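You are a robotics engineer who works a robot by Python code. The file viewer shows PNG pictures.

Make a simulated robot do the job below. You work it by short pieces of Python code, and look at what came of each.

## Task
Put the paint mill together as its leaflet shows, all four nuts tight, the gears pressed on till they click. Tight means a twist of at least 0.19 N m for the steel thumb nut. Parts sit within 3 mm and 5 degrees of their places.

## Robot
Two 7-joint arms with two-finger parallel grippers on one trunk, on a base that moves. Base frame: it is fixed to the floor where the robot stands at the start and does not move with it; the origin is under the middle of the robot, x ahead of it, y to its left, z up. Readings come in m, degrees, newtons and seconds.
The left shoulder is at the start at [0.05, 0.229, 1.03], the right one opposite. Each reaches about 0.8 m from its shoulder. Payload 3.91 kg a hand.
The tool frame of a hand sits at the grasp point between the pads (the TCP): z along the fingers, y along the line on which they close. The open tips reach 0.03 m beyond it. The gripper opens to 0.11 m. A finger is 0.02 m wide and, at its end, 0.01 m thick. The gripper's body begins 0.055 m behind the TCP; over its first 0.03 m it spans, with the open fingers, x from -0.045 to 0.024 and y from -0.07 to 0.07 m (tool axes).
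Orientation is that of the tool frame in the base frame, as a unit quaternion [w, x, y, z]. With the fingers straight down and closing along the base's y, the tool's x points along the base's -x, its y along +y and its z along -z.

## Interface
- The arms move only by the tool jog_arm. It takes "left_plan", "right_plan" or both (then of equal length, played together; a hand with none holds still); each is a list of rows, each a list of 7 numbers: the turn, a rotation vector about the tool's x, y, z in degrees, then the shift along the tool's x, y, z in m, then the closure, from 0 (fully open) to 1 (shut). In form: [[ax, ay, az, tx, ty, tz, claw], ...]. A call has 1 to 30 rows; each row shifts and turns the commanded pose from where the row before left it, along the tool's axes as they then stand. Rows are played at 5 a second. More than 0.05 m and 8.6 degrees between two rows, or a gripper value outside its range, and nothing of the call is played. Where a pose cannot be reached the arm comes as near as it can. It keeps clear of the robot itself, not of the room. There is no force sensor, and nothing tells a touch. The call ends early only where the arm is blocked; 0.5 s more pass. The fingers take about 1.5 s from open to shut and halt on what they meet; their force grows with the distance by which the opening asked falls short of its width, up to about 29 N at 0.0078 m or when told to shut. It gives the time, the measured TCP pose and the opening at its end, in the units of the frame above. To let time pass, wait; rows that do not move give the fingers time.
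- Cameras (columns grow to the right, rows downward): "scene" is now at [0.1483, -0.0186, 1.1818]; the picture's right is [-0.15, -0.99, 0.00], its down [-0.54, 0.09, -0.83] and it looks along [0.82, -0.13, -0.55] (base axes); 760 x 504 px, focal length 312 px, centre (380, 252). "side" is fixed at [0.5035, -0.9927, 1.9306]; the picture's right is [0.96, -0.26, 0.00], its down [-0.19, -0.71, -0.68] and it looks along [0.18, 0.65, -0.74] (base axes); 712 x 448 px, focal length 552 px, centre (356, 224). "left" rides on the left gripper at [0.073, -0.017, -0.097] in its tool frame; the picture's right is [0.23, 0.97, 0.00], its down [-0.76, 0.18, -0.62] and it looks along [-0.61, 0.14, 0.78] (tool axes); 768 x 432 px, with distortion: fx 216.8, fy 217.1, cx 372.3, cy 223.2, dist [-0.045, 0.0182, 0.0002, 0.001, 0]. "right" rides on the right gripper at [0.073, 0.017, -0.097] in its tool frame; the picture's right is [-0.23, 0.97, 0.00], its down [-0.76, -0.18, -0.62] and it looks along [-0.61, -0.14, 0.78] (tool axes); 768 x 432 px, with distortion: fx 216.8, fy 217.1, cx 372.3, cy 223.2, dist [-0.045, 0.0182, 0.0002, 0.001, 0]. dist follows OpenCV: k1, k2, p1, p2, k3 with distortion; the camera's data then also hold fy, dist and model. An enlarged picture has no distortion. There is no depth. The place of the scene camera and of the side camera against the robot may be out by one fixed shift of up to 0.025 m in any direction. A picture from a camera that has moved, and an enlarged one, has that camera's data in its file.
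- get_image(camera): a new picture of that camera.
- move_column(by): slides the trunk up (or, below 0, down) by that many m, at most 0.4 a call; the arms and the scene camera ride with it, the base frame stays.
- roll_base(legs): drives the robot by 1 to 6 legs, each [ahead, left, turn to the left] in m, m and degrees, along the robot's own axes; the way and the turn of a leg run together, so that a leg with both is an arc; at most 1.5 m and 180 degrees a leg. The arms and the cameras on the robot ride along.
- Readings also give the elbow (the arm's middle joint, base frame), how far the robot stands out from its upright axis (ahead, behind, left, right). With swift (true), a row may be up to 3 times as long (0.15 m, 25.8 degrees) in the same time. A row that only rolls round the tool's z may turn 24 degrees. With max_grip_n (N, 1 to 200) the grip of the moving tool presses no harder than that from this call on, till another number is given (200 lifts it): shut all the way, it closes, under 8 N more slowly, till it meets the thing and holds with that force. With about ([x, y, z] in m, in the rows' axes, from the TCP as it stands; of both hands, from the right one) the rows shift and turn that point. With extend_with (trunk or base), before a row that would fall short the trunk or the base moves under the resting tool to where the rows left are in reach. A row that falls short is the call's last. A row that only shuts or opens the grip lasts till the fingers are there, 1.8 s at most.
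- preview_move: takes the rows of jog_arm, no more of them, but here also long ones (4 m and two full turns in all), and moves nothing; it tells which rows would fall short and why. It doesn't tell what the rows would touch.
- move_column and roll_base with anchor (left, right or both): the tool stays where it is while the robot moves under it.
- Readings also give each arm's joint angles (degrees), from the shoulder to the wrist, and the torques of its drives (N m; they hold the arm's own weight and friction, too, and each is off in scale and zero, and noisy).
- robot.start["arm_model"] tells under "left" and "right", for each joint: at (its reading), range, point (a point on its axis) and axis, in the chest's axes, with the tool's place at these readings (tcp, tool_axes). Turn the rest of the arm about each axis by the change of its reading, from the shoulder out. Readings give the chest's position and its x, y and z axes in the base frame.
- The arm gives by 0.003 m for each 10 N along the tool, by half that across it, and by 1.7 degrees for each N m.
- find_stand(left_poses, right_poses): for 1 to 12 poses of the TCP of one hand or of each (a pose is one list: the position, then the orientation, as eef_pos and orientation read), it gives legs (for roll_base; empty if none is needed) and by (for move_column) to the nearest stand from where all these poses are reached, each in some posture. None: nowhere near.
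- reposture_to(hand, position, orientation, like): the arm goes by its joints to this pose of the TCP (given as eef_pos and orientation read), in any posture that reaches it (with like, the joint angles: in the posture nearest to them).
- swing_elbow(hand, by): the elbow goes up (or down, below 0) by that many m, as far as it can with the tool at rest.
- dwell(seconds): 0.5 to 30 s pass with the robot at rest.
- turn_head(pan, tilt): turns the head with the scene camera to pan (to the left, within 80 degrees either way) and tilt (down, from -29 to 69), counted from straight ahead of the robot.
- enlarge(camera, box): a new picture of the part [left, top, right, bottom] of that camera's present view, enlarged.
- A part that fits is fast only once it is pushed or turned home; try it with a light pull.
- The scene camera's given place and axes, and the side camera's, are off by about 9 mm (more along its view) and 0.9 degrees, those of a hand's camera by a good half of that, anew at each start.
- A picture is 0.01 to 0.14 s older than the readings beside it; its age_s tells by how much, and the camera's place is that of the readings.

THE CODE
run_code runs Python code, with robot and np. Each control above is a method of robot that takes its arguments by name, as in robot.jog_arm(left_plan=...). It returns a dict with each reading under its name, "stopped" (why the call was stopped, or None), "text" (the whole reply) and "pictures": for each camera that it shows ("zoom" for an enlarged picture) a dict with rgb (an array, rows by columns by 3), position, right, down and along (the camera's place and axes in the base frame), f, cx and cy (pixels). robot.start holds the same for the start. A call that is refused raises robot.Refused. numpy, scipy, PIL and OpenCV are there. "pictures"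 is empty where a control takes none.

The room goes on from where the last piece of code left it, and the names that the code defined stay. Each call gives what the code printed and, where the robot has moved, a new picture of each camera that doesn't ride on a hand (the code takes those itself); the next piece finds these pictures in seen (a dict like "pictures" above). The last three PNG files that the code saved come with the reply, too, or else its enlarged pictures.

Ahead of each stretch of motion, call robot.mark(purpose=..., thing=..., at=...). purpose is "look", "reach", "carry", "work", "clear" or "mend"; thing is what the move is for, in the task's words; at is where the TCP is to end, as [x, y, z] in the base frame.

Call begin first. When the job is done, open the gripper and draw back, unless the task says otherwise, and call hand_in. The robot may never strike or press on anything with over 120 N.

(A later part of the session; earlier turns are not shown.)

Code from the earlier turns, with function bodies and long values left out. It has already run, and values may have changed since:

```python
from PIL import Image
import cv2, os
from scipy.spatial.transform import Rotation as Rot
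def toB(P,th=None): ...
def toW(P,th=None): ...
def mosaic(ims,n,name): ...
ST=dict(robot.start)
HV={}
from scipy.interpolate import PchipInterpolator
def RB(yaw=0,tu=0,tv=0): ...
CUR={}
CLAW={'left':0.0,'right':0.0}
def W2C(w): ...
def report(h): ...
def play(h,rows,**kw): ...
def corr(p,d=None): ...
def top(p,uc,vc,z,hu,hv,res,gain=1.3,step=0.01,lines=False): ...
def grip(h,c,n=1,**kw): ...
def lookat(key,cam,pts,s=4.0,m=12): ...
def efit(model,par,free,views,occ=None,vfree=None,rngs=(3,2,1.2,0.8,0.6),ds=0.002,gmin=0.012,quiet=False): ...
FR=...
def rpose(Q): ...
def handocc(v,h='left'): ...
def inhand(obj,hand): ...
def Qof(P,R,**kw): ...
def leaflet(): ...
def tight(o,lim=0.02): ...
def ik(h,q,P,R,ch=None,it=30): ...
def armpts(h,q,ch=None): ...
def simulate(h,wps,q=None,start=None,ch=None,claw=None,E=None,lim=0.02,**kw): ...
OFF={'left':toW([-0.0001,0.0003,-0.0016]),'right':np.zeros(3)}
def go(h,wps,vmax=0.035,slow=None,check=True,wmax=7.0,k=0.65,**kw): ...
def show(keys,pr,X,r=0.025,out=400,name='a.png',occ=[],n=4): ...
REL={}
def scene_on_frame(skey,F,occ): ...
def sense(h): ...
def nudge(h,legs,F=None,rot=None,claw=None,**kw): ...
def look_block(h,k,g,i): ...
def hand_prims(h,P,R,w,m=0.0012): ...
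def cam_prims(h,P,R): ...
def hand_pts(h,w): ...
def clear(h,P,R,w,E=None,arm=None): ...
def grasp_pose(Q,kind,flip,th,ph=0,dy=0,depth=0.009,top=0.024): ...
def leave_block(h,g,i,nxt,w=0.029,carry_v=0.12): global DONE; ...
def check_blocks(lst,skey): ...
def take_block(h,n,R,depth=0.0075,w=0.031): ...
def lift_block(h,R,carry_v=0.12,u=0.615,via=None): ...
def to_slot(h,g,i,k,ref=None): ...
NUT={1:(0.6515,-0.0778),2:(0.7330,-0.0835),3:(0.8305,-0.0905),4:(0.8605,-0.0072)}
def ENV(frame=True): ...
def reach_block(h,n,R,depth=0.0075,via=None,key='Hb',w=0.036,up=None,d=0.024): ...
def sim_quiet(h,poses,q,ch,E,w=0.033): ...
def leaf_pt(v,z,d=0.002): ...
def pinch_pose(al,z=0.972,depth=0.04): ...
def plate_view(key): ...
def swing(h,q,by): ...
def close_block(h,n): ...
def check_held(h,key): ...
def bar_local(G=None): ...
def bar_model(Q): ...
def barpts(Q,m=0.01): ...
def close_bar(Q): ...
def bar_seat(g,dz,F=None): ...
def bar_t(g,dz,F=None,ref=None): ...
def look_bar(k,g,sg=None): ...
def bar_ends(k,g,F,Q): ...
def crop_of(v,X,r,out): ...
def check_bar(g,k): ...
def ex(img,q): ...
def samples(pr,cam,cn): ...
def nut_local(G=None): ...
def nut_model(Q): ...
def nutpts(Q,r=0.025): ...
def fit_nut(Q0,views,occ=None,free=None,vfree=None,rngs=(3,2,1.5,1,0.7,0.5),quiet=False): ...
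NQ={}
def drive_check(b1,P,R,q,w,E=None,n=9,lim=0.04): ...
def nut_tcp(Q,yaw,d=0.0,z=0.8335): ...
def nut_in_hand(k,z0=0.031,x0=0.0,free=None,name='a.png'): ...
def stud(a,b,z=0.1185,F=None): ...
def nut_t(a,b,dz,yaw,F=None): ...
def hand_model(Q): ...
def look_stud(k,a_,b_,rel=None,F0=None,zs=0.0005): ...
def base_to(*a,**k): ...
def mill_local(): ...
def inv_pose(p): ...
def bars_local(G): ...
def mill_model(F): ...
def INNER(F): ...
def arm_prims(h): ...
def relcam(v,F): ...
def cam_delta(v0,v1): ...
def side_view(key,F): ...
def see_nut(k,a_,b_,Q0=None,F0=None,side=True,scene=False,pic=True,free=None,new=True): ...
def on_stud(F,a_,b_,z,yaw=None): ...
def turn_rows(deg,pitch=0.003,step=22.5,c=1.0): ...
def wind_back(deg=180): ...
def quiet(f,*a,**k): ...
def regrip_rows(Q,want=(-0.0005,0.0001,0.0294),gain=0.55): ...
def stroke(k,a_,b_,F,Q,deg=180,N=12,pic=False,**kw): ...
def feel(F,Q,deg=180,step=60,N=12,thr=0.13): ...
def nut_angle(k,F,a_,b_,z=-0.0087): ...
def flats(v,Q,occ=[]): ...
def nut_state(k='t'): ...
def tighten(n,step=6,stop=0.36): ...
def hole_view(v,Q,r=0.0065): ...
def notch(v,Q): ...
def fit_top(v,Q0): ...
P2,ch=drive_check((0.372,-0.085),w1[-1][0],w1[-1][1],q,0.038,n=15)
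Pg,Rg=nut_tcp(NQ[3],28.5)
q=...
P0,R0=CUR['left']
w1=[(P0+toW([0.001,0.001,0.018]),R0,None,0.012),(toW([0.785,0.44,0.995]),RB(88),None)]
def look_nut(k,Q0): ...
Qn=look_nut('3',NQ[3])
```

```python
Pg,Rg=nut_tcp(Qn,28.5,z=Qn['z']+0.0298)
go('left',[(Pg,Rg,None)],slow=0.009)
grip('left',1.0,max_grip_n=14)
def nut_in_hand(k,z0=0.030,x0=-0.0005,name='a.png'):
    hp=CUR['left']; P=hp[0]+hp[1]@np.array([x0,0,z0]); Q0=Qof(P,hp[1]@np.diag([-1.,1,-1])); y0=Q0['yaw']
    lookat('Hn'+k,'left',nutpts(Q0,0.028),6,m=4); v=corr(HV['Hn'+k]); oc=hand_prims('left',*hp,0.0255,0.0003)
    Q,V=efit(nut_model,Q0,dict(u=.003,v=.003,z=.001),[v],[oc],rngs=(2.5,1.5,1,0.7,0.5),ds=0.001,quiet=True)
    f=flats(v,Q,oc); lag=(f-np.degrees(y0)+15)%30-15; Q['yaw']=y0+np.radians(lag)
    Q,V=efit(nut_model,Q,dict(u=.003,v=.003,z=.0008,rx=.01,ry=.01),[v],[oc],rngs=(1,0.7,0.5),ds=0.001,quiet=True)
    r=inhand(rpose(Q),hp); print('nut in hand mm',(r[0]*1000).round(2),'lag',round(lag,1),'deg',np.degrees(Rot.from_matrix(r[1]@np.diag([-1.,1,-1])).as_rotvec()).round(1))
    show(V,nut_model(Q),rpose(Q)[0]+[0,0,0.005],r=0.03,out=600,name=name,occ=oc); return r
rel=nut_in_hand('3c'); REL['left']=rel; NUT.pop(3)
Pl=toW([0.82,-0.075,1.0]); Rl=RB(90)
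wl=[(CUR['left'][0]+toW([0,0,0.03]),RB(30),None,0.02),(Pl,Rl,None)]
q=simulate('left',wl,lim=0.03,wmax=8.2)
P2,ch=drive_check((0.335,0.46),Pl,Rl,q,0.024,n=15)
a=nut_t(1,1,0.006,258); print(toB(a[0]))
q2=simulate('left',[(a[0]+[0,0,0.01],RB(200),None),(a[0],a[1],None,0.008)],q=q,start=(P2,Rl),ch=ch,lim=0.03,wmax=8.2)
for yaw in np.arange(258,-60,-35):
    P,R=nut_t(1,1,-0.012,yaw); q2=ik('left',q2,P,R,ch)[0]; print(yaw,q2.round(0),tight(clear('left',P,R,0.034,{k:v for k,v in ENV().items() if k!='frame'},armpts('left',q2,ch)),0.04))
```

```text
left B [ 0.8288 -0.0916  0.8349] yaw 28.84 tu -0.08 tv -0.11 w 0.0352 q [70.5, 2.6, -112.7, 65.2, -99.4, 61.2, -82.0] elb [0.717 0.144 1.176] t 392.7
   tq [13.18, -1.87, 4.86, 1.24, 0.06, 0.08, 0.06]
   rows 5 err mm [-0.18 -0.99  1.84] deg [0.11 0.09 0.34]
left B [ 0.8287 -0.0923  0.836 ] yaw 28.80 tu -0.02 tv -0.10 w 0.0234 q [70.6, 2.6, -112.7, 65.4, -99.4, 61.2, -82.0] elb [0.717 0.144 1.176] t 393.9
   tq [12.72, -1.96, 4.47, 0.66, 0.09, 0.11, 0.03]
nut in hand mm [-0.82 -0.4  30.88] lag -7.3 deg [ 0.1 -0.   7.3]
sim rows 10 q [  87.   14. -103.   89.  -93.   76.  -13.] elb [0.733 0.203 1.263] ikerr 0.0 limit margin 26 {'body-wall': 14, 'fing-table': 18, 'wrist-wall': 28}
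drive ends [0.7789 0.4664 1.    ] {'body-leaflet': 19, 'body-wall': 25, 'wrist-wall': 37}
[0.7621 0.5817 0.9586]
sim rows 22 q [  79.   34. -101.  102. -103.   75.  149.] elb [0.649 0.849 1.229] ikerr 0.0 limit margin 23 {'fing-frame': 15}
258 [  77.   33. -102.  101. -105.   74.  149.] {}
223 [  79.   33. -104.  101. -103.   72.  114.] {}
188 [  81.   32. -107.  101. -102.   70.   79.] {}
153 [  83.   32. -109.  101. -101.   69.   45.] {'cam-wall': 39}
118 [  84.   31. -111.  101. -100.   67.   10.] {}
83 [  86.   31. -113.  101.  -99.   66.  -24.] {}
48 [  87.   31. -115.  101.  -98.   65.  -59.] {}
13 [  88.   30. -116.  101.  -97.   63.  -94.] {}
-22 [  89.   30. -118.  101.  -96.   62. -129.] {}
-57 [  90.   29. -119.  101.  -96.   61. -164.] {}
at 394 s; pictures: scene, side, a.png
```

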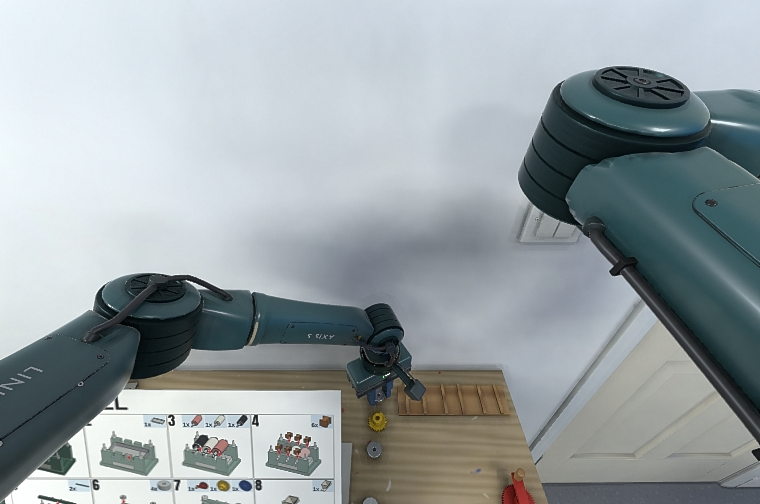

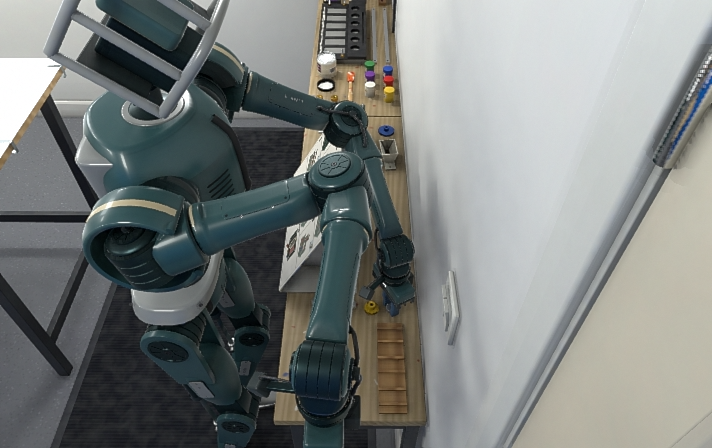

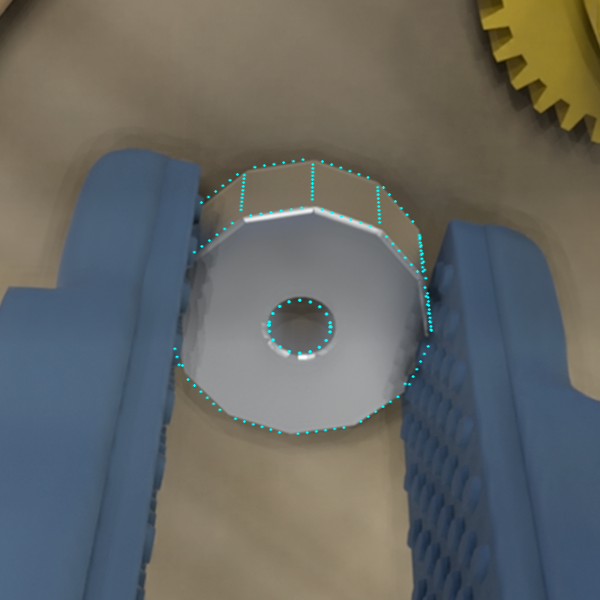

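```python
def yaw_of(R): return np.degrees(Qof(np.zeros(3),R@np.diag([-1.,1,-1]))['yaw'])
def roll_rows(h,wps,vmax=0.035,wmax=20.0):
    """wps: (P, yaw change from the start (CCW +), claw|None[, step]); the hand only rolls about its own axis"""
    P0,R0=CUR[h]; P0=P0-OFF[h]; Ps=[P0]+[w[0] for w in wps]; A=[0]+[w[1] for w in wps]; C=[CLAW[h]]
    for w in wps: C.append(C[-1] if w[2] is None else w[2])
    L=[max(np.linalg.norm(Ps[i+1]-Ps[i])/(wps[i][3] if len(wps[i])>3 else vmax),abs(A[i+1]-A[i])/wmax,abs(C[i+1]-C[i])*7.5,0.5) for i in range(len(wps))]
    t=np.r_[0,np.cumsum(L)]; fp=PchipInterpolator(t,toB(np.array(Ps))); n=int(np.ceil(t[-1]))+1
    while True:
        w=np.ones(n); w[0]=0.55; w[-1]=0.45; s=np.cumsum(w)/w.sum()*t[-1]; s[-1]=t[-1]; PP=toW(fp(s)); AA=np.interp(s,t,A); CC=np.interp(s,t,C); rows=[]; tr=[]; p,a,R=P0,0,R0
        for X,b,c in zip(PP,AA,CC):
            rows.append([0,0,float(a-b),*map(float,R.T@(X-p)),float(c)]); p,a=X,b; R=R0@Rot.from_euler('z',-b,degrees=True).as_matrix(); tr.append((X,R,c))
        if max(abs(r[2]) for r in rows)<23.9 and max(np.linalg.norm(r[3:6]) for r in rows)<0.049: return rows,tr
        n+=1
def check_tr(h,tr,w=None,E=None,lim=0.03,q=None,ch=None):
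    q=ST[h+'_joint angles'] if q is None else q; worst={}; E=E or ENV()
    for P,R,c in tr:
        q,e=ik(h,q,P,R,ch)
        for k,v in clear(h,P,R,w or max(0.11*(1-c),0.02),E,armpts(h,q,ch)).items(): worst[k]=min(worst.get(k,9),v)
    print('rows',len(tr),'q',q.round(0),tight(worst,lim)); return min(worst.values())
def go_roll(h,wps,minclear=0.008,**kw):
    rows,tr=roll_rows(h,wps,**kw); m=check_tr(h,tr)
    if m<minclear: print('TOO CLOSE'); return None
    r=play(h,rows); e=CUR[h][0]-wps[-1][0]; OFF[h]=0.5*e if np.linalg.norm(e)<0.004 else np.zeros(3); print('   err mm',(toB(e)*1000).round(2)); return r
REL['left']=(np.array([-0.001,0.0,0.0312]),rel[1])
robot.mark(purpose='carry',thing='steel thumb nut',at=[float(x) for x in a[0]])
OFF['left']=np.zeros(3)
go('left',[(CUR['left'][0]+toW([0,0,0.03]),RB(30),None,0.02),(Pl,Rl,None)],wmax=8.2)
base_to(0.335,0.46); sense('left'); report('left')
FR.update(u=0.7080,v=0.5025,z=0.7995,yaw=np.radians(-0.78))
a=nut_t(1,1,0.008,262); dy=(262-yaw_of(CUR['left'][1]))%360
r=go_roll('left',[(a[0]+[0,0,0.012],dy*0.85,None),(a[0],dy,None,0.008)])
F,Q,d=see_nut('m1',1,1,F0=FR)
```

```text
left B [ 0.8196 -0.0719  0.9993] yaw 89.95 tu 0.17 tv 0.30 w 0.0234 q [87.7, 14.1, -104.1, 90.2, -92.6, 75.2, -13.2] elb [0.731 0.205 1.263] t 396.4
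   tq [13.27, -1.05, 5.47, 0.15, 0.0, 0.11, -0.03]
   rows 10 err mm [-0.42  3.13 -0.7 ] deg [-0.24 -0.24 -0.05]
base [0.3405 0.4642] -16.3 t 401.7
left B [0.7813 0.4648 0.9992] yaw 89.42 tu 0.11 tv 0.34 w 0.0234 q [87.7, 14.0, -104.1, 90.1, -92.6, 75.1, -13.4] elb [0.694 0.745 1.263] t 401.7
   tq [13.5, -0.43, 5.54, 0.35, 0.1, 0.15, -0.02]
rows 10 q [  81.   35. -103.  104. -102.   74.  154.] {'fing-frame': 16}
Traceback (most recent call last):
  File "code157", line 31, in <module>
    r=go_roll('left',[(a[0]+[0,0,0.012],dy*0.85,None),(a[0],dy,None,0.008)])
  File "code157", line 23, in go_roll
    r=play(h,rows); e=CUR[h][0]-wps[-1][0]; OFF[h]=0.5*e if np.linalg.norm(e)<0.004 else np.zeros(3); print('   err mm',(toB(e)*1000).round(2)); return r
  File "code18", line 53, in play
    r=upd(robot.jog_arm(**{h+'_plan':rows[i:i+30]},**kw),False)
          ~~~~~~~~~~~~~^^^^^^^^^^^^^^^^^^^^^^^^^^^^^^^^^
Refused: row 1 steps farther than a row can; nothing moved
at 402 s; pictures: scene, side
```

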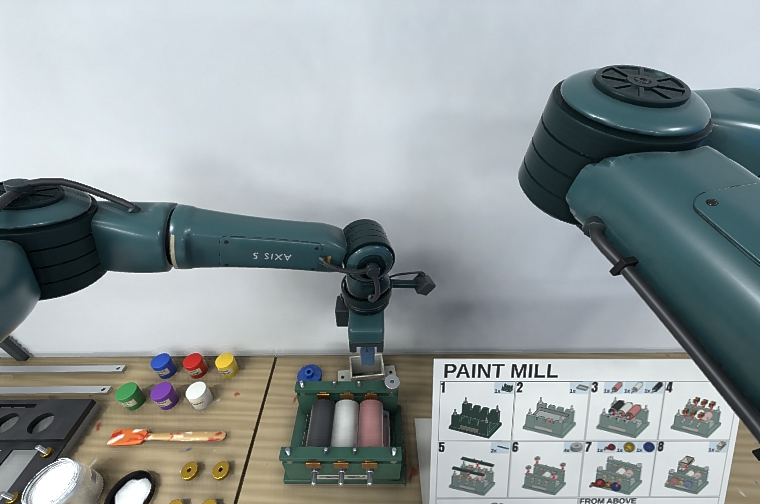

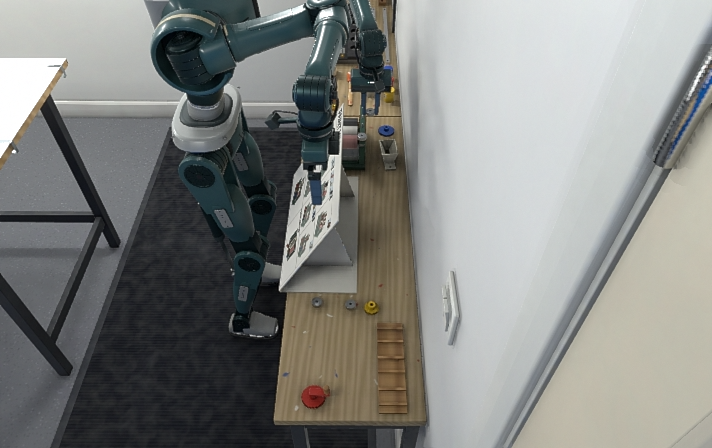

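```python
wps=[(toW([0.768,0.54,0.985]),RB(175),None),(a[0]+[0,0,0.006],RB(250),None),(a[0],a[1],None,0.008)]
go('left',wps,wmax=8.3)
F,Q,d=see_nut('m1',1,1,F0=FR)
```

```text
left B [0.7614 0.5823 0.9613] yaw -98.05 tu 0.16 tv 0.19 w 0.0234 q [81.3, 35.1, -103.1, 104.2, -101.9, 74.2, 154.0] elb [0.655 0.852 1.237] t 406.5
   tq [11.52, -1.01, 5.35, 0.99, -0.01, -0.04, -0.01]
   rows 22 err mm [0.25 1.48 0.13] deg [-0.2  -0.14 -0.05]
   side sees the frame moved by mm [-0.17  0.16]
frame u 707.78 v 501.27 z 799.98 yaw -0.86 | nut from tip [0.65 1.72 9.81] in hand [-1.95  0.34 33.05] [ 0.1 -0.2 10.3] tilt [ 0.19 -0.16]
at 406 s; pictures: scene, side, a.png
```

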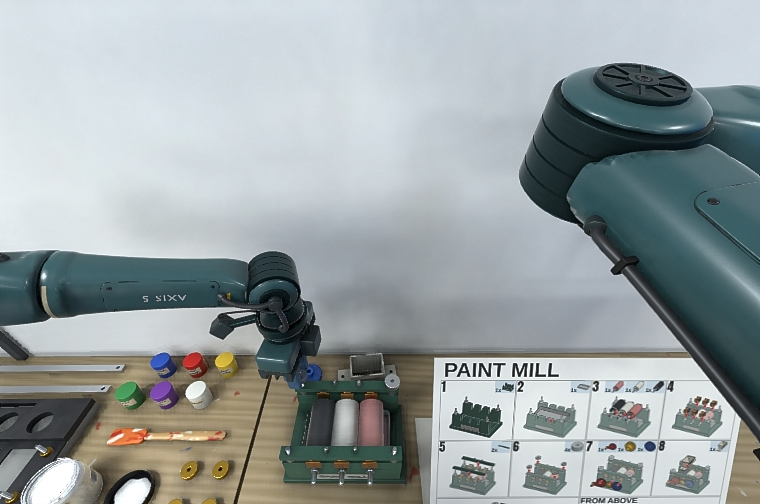

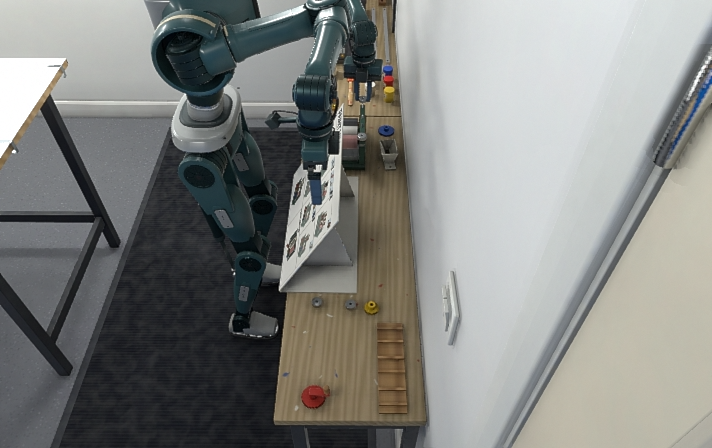

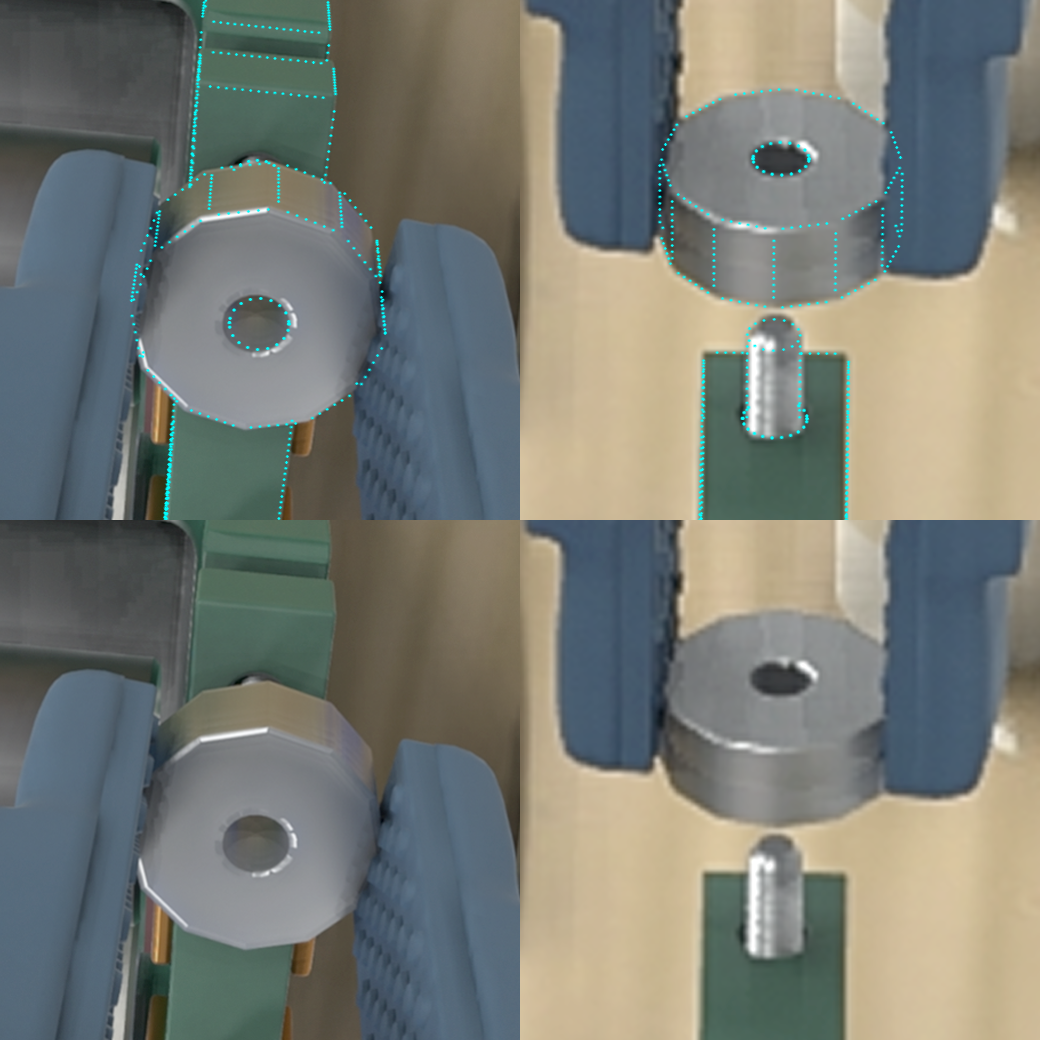

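```python
REL['left']=(np.array([-0.0018,0.0003,0.0327]),rel[1])
nudge('left',[((-0.0005,-0.0013,-0.0038),3)],F=F)
F,Q,d=see_nut('m2',1,1,F0=F,scene=True)
```

```text
left B [0.7608 0.5806 0.9576] yaw -98.14 tu 0.13 tv 0.19 w 0.0234 q [80.8, 34.7, -103.3, 103.9, -102.3, 73.9, 154.2] elb [0.655 0.849 1.232] t 407.3
   tq [12.2, -0.77, 5.09, 1.56, 0.08, 0.05, 0.01]
   asked [-0.5 -1.3 -3.8] joints say [-1.1  -1.77 -4.44]
   side sees the frame moved by mm [-0.16 -0.04]
frame u 708.12 v 501.49 z 800.31 yaw -0.81 | nut from tip [-0.2  -0.47  5.57] in hand [-2.24  0.42 33.22] [ 0.1 -0.   9.5] tilt [ 0.19 -0.12]
at 407 s; pictures: scene, side, a.png
```

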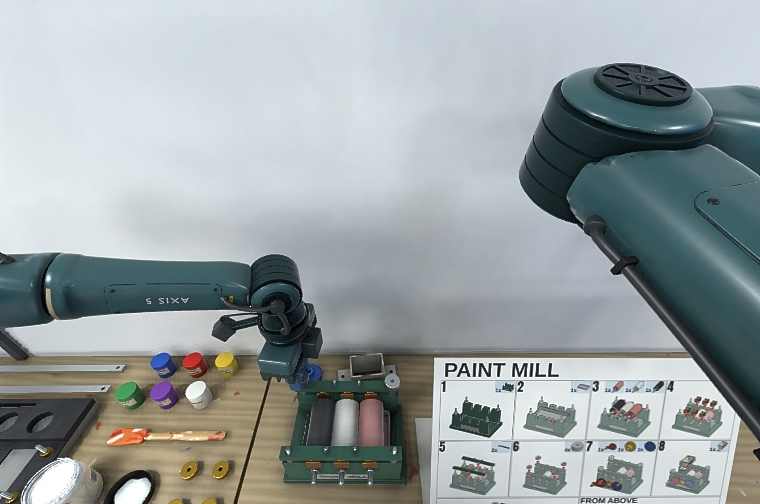

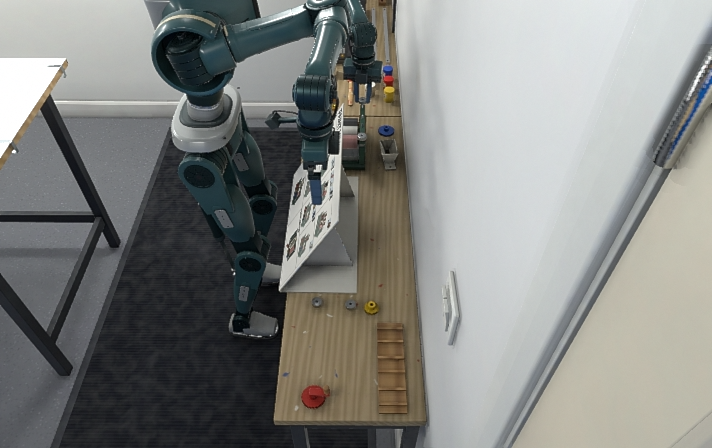

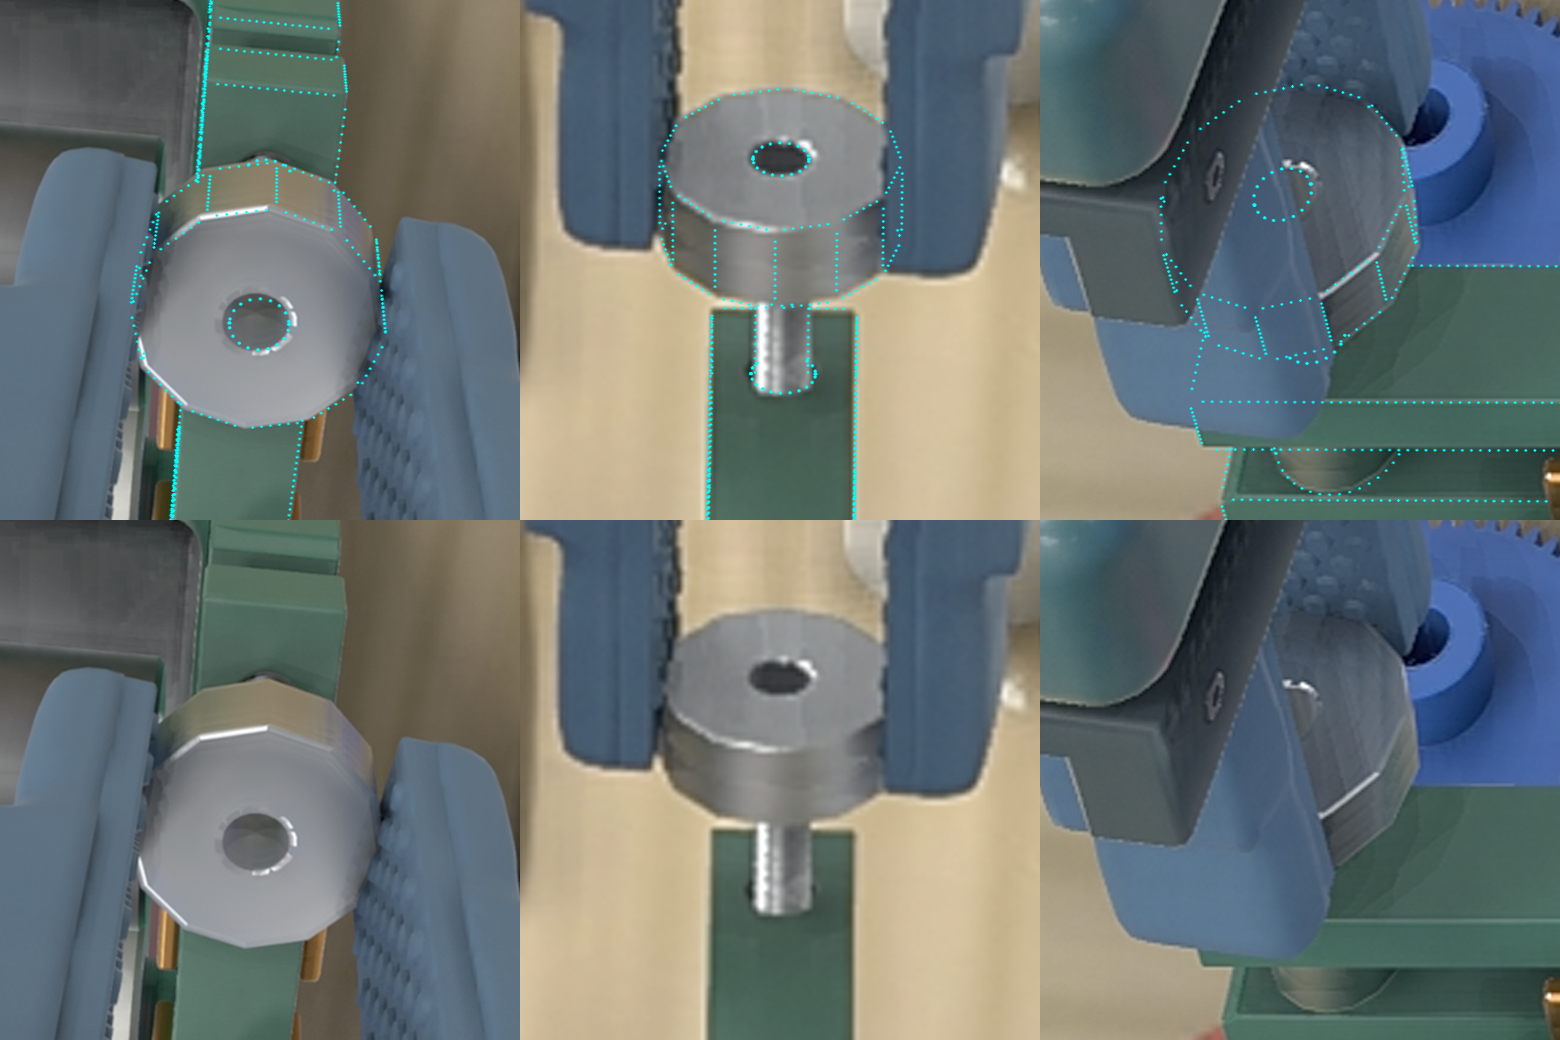

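```python
REL['left']=(np.array([-0.0020,0.0003,0.0330]),rel[1])
nudge('left',[((0.0001,0.0002,-0.004),3),((0,0,-0.0058),3)],F=F)
F,Q,d=see_nut('m3',1,1,F0=F,scene=True)
```

```text
left B [0.7614 0.5812 0.9484] yaw -98.20 tu -0.02 tv 0.18 w 0.0234 q [79.9, 34.3, -103.7, 103.0, -103.2, 73.3, 154.0] elb [0.654 0.846 1.227] t 409.5
   tq [12.41, -1.39, 5.87, 1.95, 0.52, -0.27, 0.06]
   asked [ 0.1  0.2 -9.8] joints say [ 0.81  0.45 -8.66]
   side sees the frame moved by mm [-0.17  0.62]
frame u 708.03 v 501.72 z 800.19 yaw -0.87 | nut from tip [ 0.17  0.46 -3.03] in hand [-1.87  0.12 32.73] [0.1 0.  7.8] tilt [0.18 0.02]
at 410 s; pictures: scene, side, a.png
```

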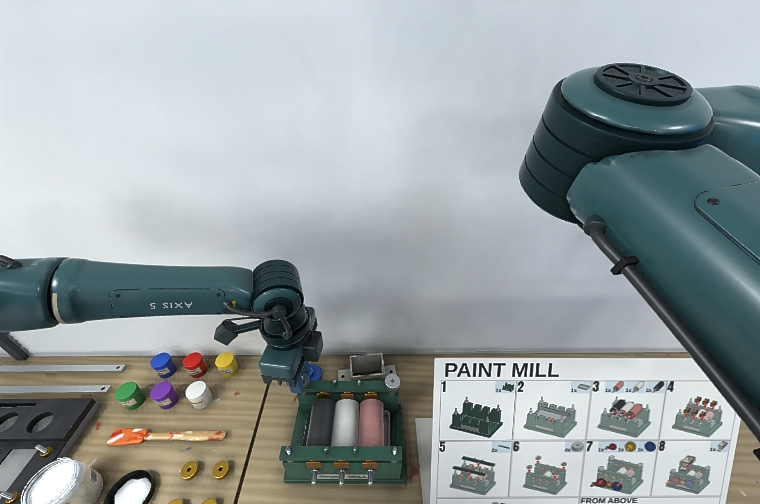

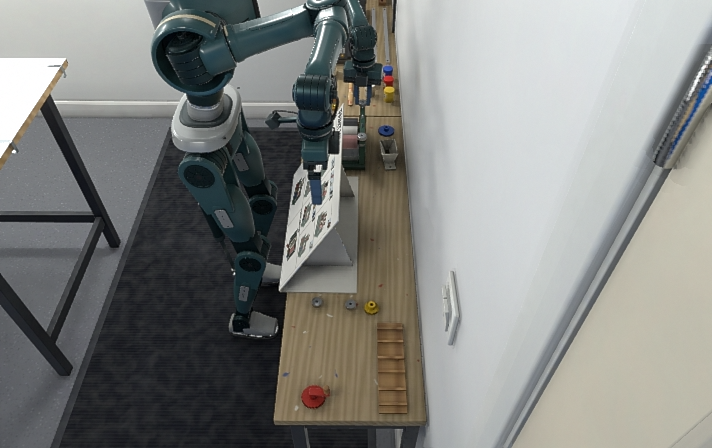

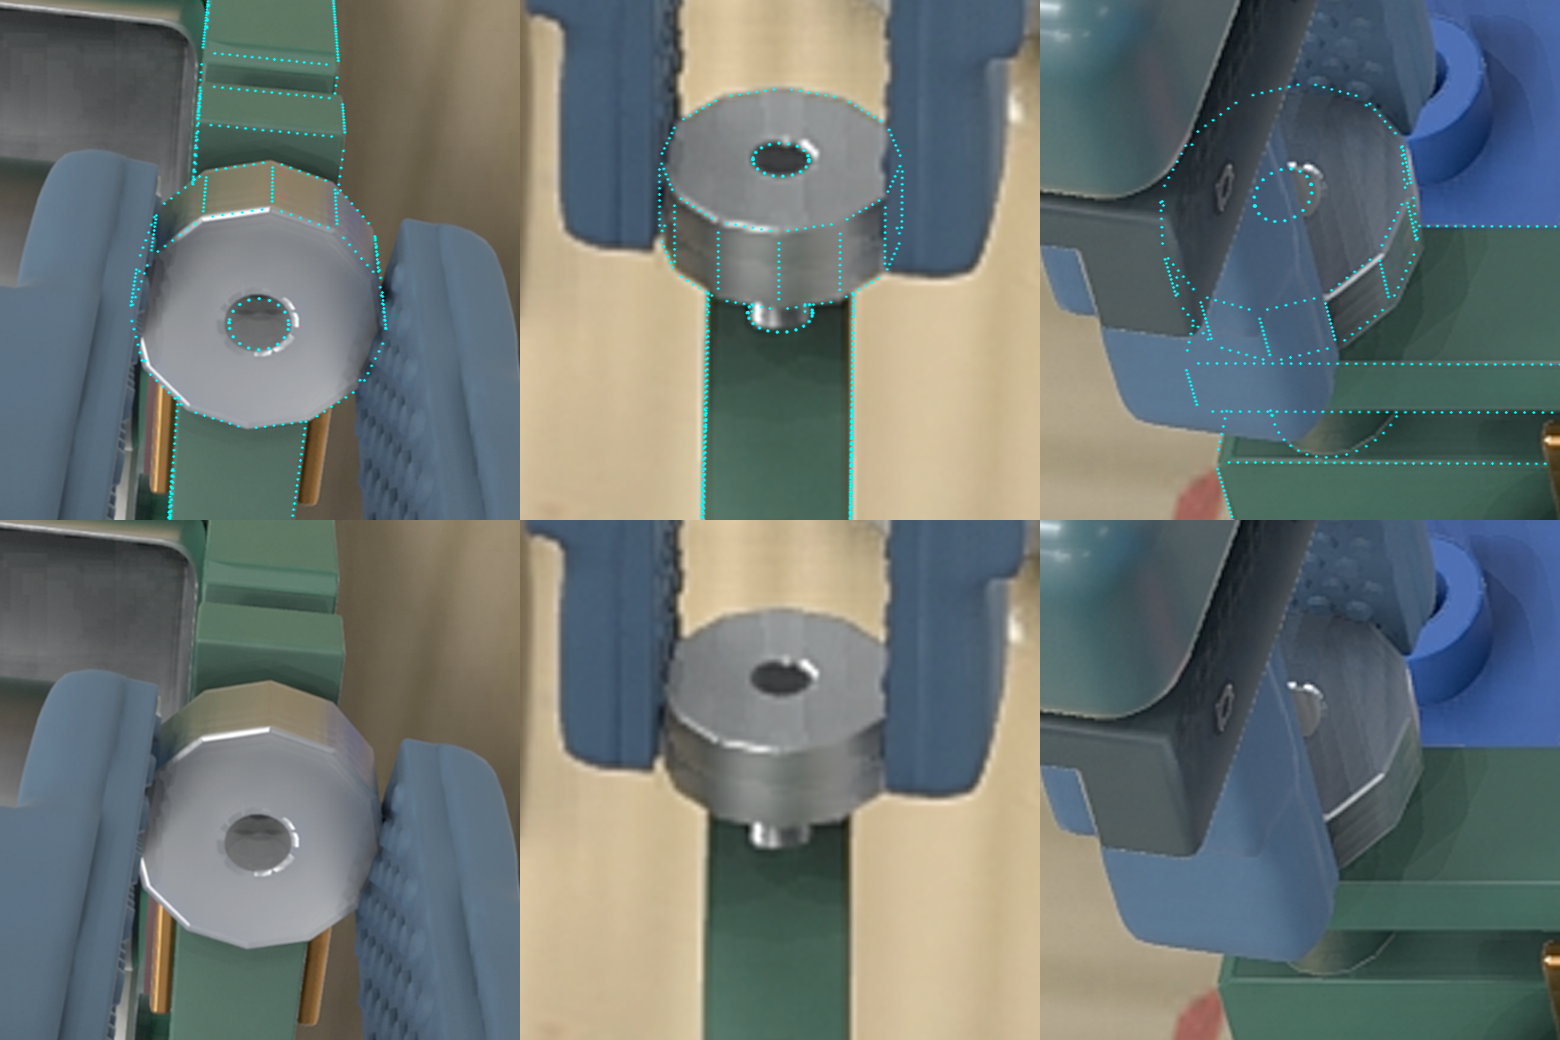

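```python
robot.mark(purpose='work',thing='steel thumb nut',at=[float(x) for x in CUR['left'][0]-[0,0,0.006]])
def first_stroke(deg,ecc,extra=0.001):
    n=int(np.ceil(deg/22.5)); rows=[[0,0,deg/n,0,0,0.001*deg/360/n+(extra/5 if i<5 else 0),1.0] for i in range(n)]
    print(robot.preview_move(left_plan=rows)['text'][:200])
    try: return play('left',rows,about=list(ecc))
    except robot.Refused as e:
        print('refused',e); n=int(np.ceil(deg/8.5)); rows=[[0,0,deg/n,0,0,0.001*deg/360/n+(extra/12 if i<12 else 0),1.0] for i in range(n)]
        return play('left',rows,about=list(ecc))
r=first_stroke(315,[-0.0013,0.0,0.0325])
LOG=[(0,d[2])]
wind_back(315)
F,Q,d=see_nut('m4',1,1,F0=F,Q0=on_stud(F,1,1,-0.0052),scene=True); LOG.append((315,d[2]))
```

```text
every row is in reach
left B [0.7604 0.5805 0.9439] yaw -53.09 tu -0.21 tv -0.05 w 0.0234 q [90.3, 30.2, -118.4, 102.4, -96.3, 62.7, -159.0] elb [0.669 0.831 1.278] t 412.8
   tq [11.82, -2.25, 5.8, 2.3, 1.0, -0.94, -0.02]
left B [0.7591 0.5801 0.9432] yaw -97.97 tu 0.27 tv 0.10 w 0.0338 q [78.5, 34.3, -103.4, 102.7, -104.2, 72.8, 154.2] elb [0.654 0.849 1.224] t 416.5
   tq [11.7, -0.45, 5.13, 1.49, 0.24, 0.03, 0.01]
   side sees the frame moved by mm [-0.17  0.63]
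frame u 708.21 v 501.25 z 798.50 yaw -0.82 | nut from tip [ 0.13  0.84 -5.29] in hand [-0.3   2.32 31.53] [ 0.   0.  -5.3] tilt [ 0.1  -0.27]
at 416 s; pictures: scene, side, a.png
```

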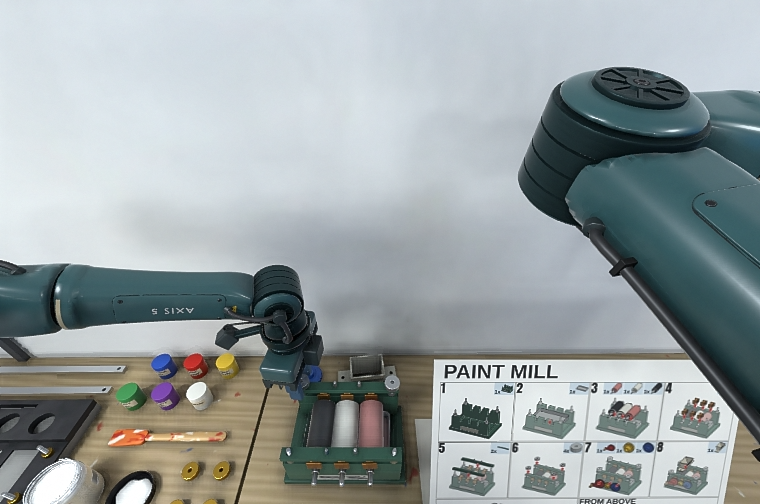

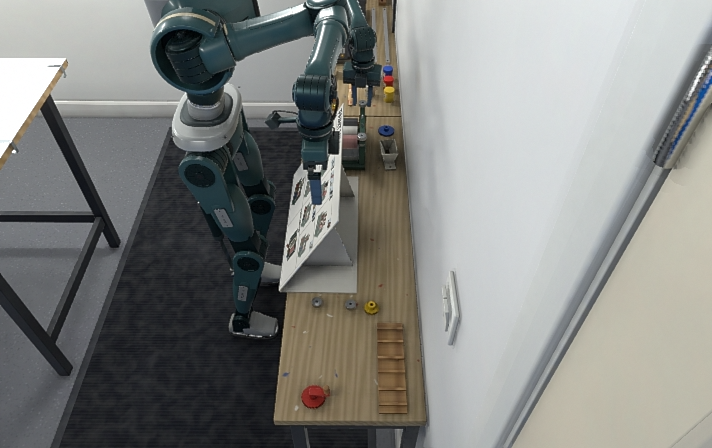

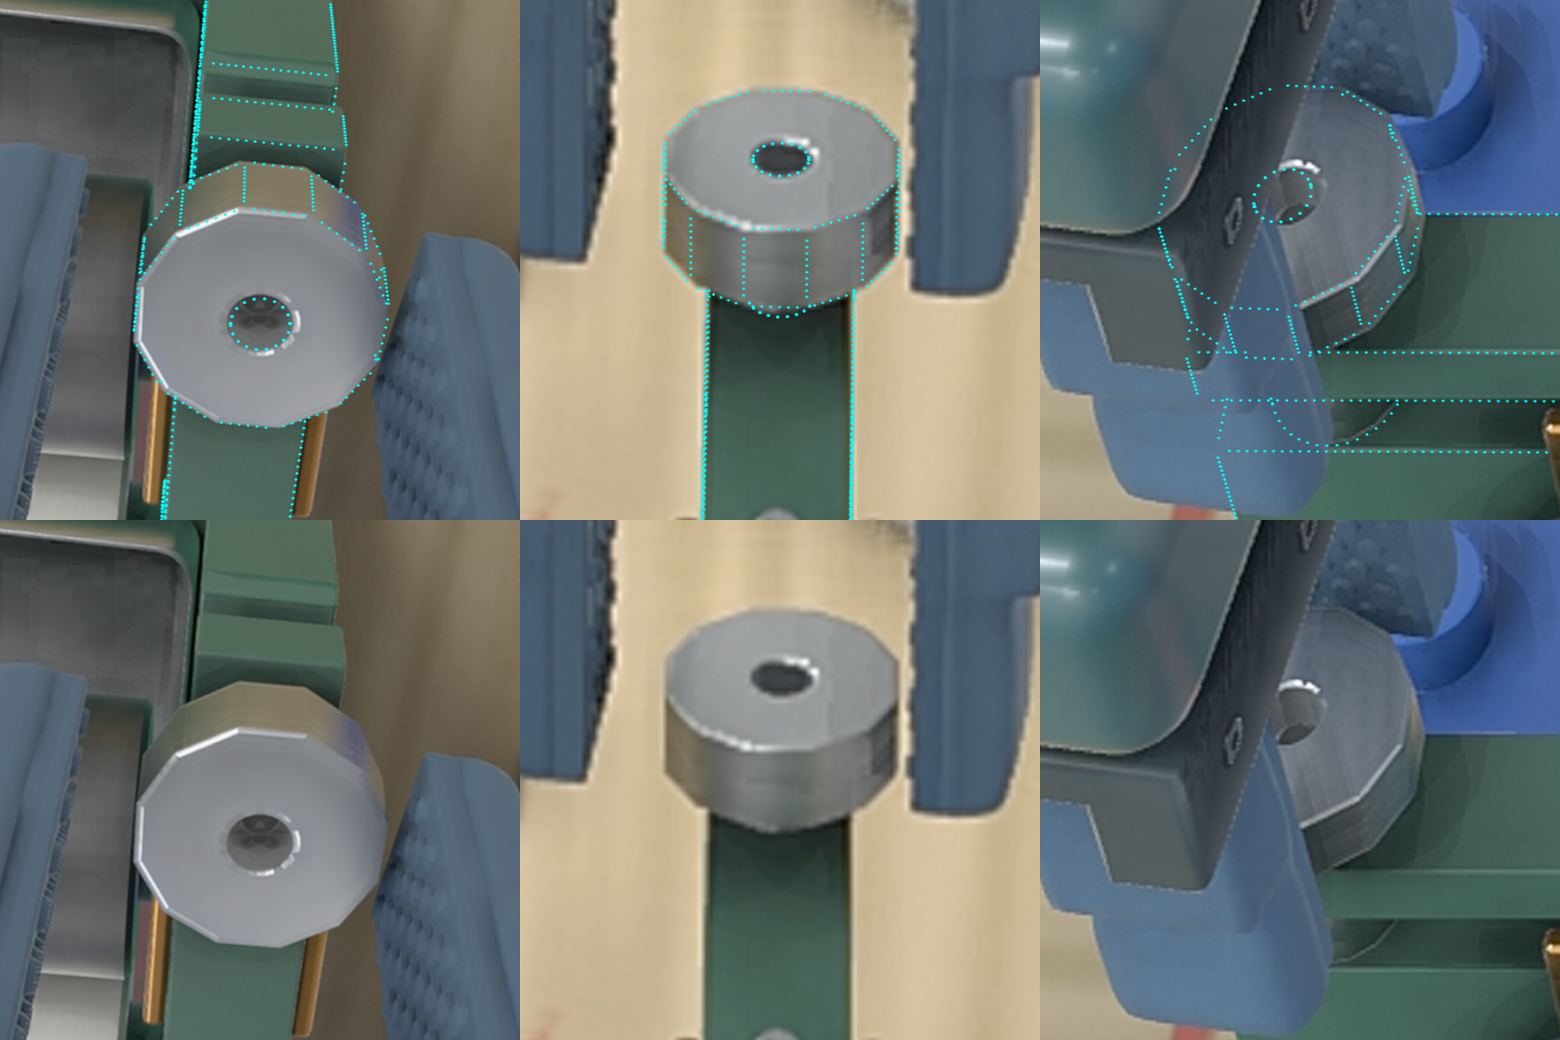

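```python
def regrip_rows(Q,want=(-0.0004,0.0001,0.0296)):
    r=inhand(rpose(Q),CUR['left'])[0]; e=r-np.array(want); c=CLAW['left']; e=np.where(np.abs(e)<[0.0005,0.0005,0.0007],0,e-np.sign(e)*0.00035)
    return ([[0,0,0,*map(float,e),c]] if np.any(e!=0) else [])+[[0,0,0,0,0,0,1.0]]
for i in range(3):
    F,Q,d=stroke('mx',1,1,F,Q,deg=315,N=14,pic=(i==2),scene=True)
    if d is None: break
    LOG.append((LOG[-1][0]+315,d[2]))
    if LOG[-2][1]-LOG[-1][1]<0.0005: break
print([(a,round(float(b)*1000,2)) for a,b in LOG])
```

```text
turned 315: q7 -159.2 tq [11.98, -0.71, 5.26, 0.32, 0.19, -0.04, 0.04] w 0.0231
   side sees the frame moved by mm [-0.15  0.45]
frame u 708.22 v 501.22 z 800.54 yaw -0.78 | nut from tip [ 0.2   0.79 -6.19] in hand [-0.18 -0.26 30.43] [ 0.  -0.1  4.3] tilt [0.04 0.08]
turned 315: q7 -159.3 tq [12.01, -1.17, 4.24, 0.72, 0.03, -0.09, -0.09] w 0.0236
   side sees the frame moved by mm [-0.15  0.37]
frame u 708.57 v 501.29 z 798.91 yaw -0.92 | nut from tip [ 0.26  0.62 -7.09] in hand [-1.01 -0.71 29.68] [ 0.1  0.1 -3.3] tilt [ 0.26 -0.07]
turned 315: q7 -158.8 tq [10.64, -0.77, 4.36, 1.8, 0.63, -0.07, 0.01] w 0.0237
   side sees the frame moved by mm [-0.14  0.25]
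frame u 707.93 v 500.85 z 800.00 yaw -1.04 | nut from tip [ 0.2   0.82 -8.21] in hand [-0.08 -0.2  29.25] [0.1 0.1 3.2] tilt [-0.22 -0.36]
[(0, -3.03), (315, -5.29), (630, -6.19), (945, -7.09), (1260, -8.21)]
at 440 s; pictures: scene, side, a.png
```

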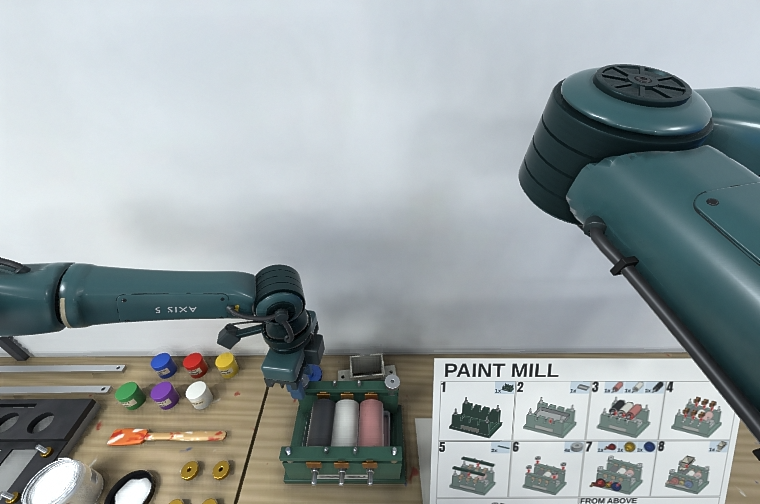

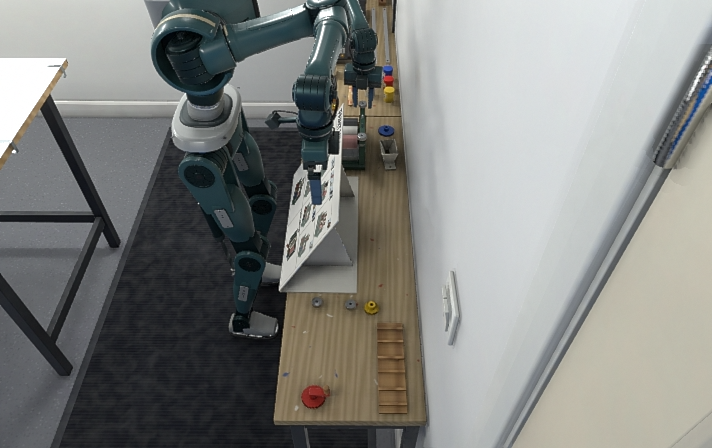

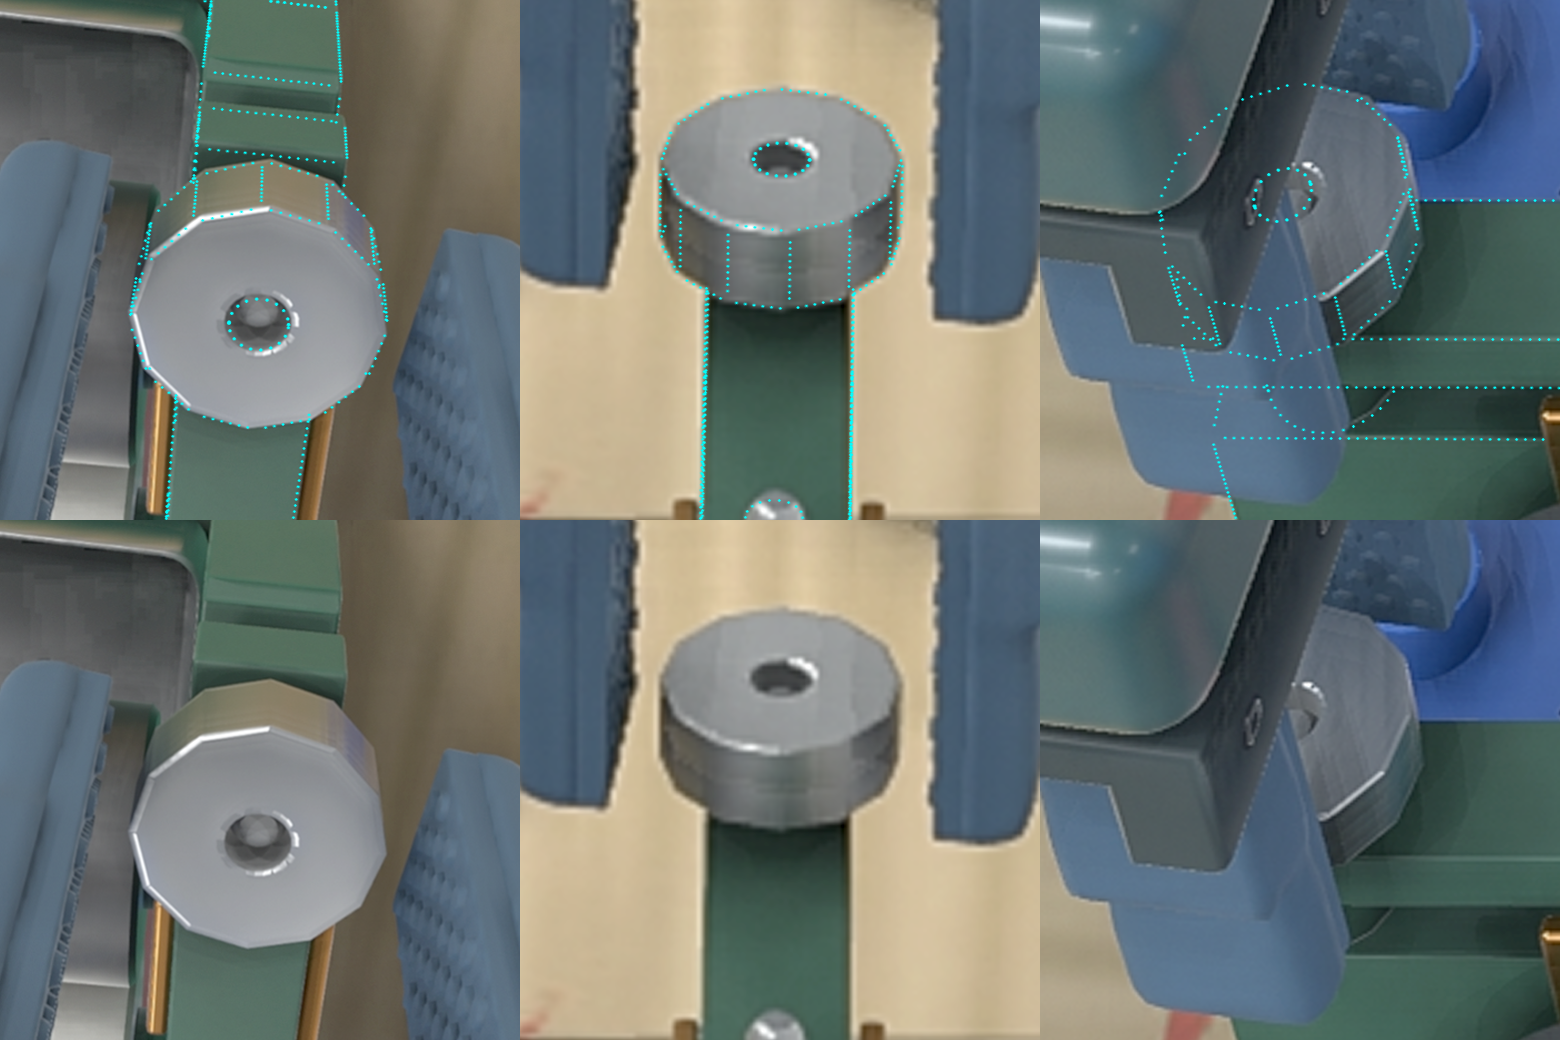

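```python
def last_stroke(Q,free_deg,maxdeg=320,goal=0.34):
    quiet(play,'left',regrip_rows(Q)+(turn_rows(free_deg,0.001) if free_deg else []),max_grip_n=200); done=free_deg
    while True:
        tq=ST['left_joint torques']; t=-tq[6]; s=''
        if t>0.1: s='nut %.1f lag %.1f'%nut_state()
        print(f"   {done:.0f}: q7 {ST['left_joint angles'][6]} tq7 {tq[6]} w {ST['left_gripper_width']} {s} tq {tq[:6]}")
        if t>=goal: return done,True
        if ST['left_gripper_width']>0.0243 and done>0: print('slipping'); return done,False
        step=16 if t<0.1 else max(3,min(8,(goal+0.03-t)/0.025))
        if done+step>maxdeg or ST['left_joint angles'][6]-step<-170: return done,False
        quiet(play,'left',turn_rows(step,0.001)); done+=step
done,ok=last_stroke(Q,157.5)
```

```text
158: q7 -2.0 tq7 -0.07 w 0.0234  tq [11.91, -1.64, 5.8, 1.56, 0.32, -0.92]
   174: q7 -17.8 tq7 0.0 w 0.0234  tq [12.16, -2.09, 5.84, 1.51, 0.45, -0.72]
   190: q7 -33.8 tq7 -0.07 w 0.0234  tq [12.43, -1.96, 5.37, 1.34, 0.28, -0.85]
   206: q7 -49.6 tq7 0.03 w 0.0234  tq [12.24, -1.62, 5.86, 1.57, 0.14, -0.76]
   222: q7 -65.4 tq7 -0.1 w 0.0234  tq [11.95, -1.57, 5.87, 1.94, 0.6, -0.88]
   230: q7 -73.7 tq7 -0.07 w 0.0234  tq [11.81, -1.89, 5.63, 1.72, 0.81, -0.66]
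   246: q7 -89.2 tq7 -0.22 w 0.0234 nut 9.8 lag -7.0 tq [11.76, -2.18, 5.05, 1.66, 0.64, -0.43]
   252: q7 -94.9 tq7 -0.29 w 0.0234 nut 3.7 lag -7.4 tq [12.66, -1.57, 5.45, 2.17, 0.43, -0.23]
   255: q7 -98.2 tq7 -0.31 w 0.0234 nut 1.1 lag -6.7 tq [11.56, -0.78, 4.95, 2.1, 0.47, -0.32]
   258: q7 -101.4 tq7 -0.4 w 0.0232 nut -1.1 lag -5.8 tq [11.84, -1.5, 4.83, 2.46, 0.41, -0.42]
at 448 s; pictures: scene, side, 1686_zoom.png, 1689_zoom.png, 1690_zoom.png
```

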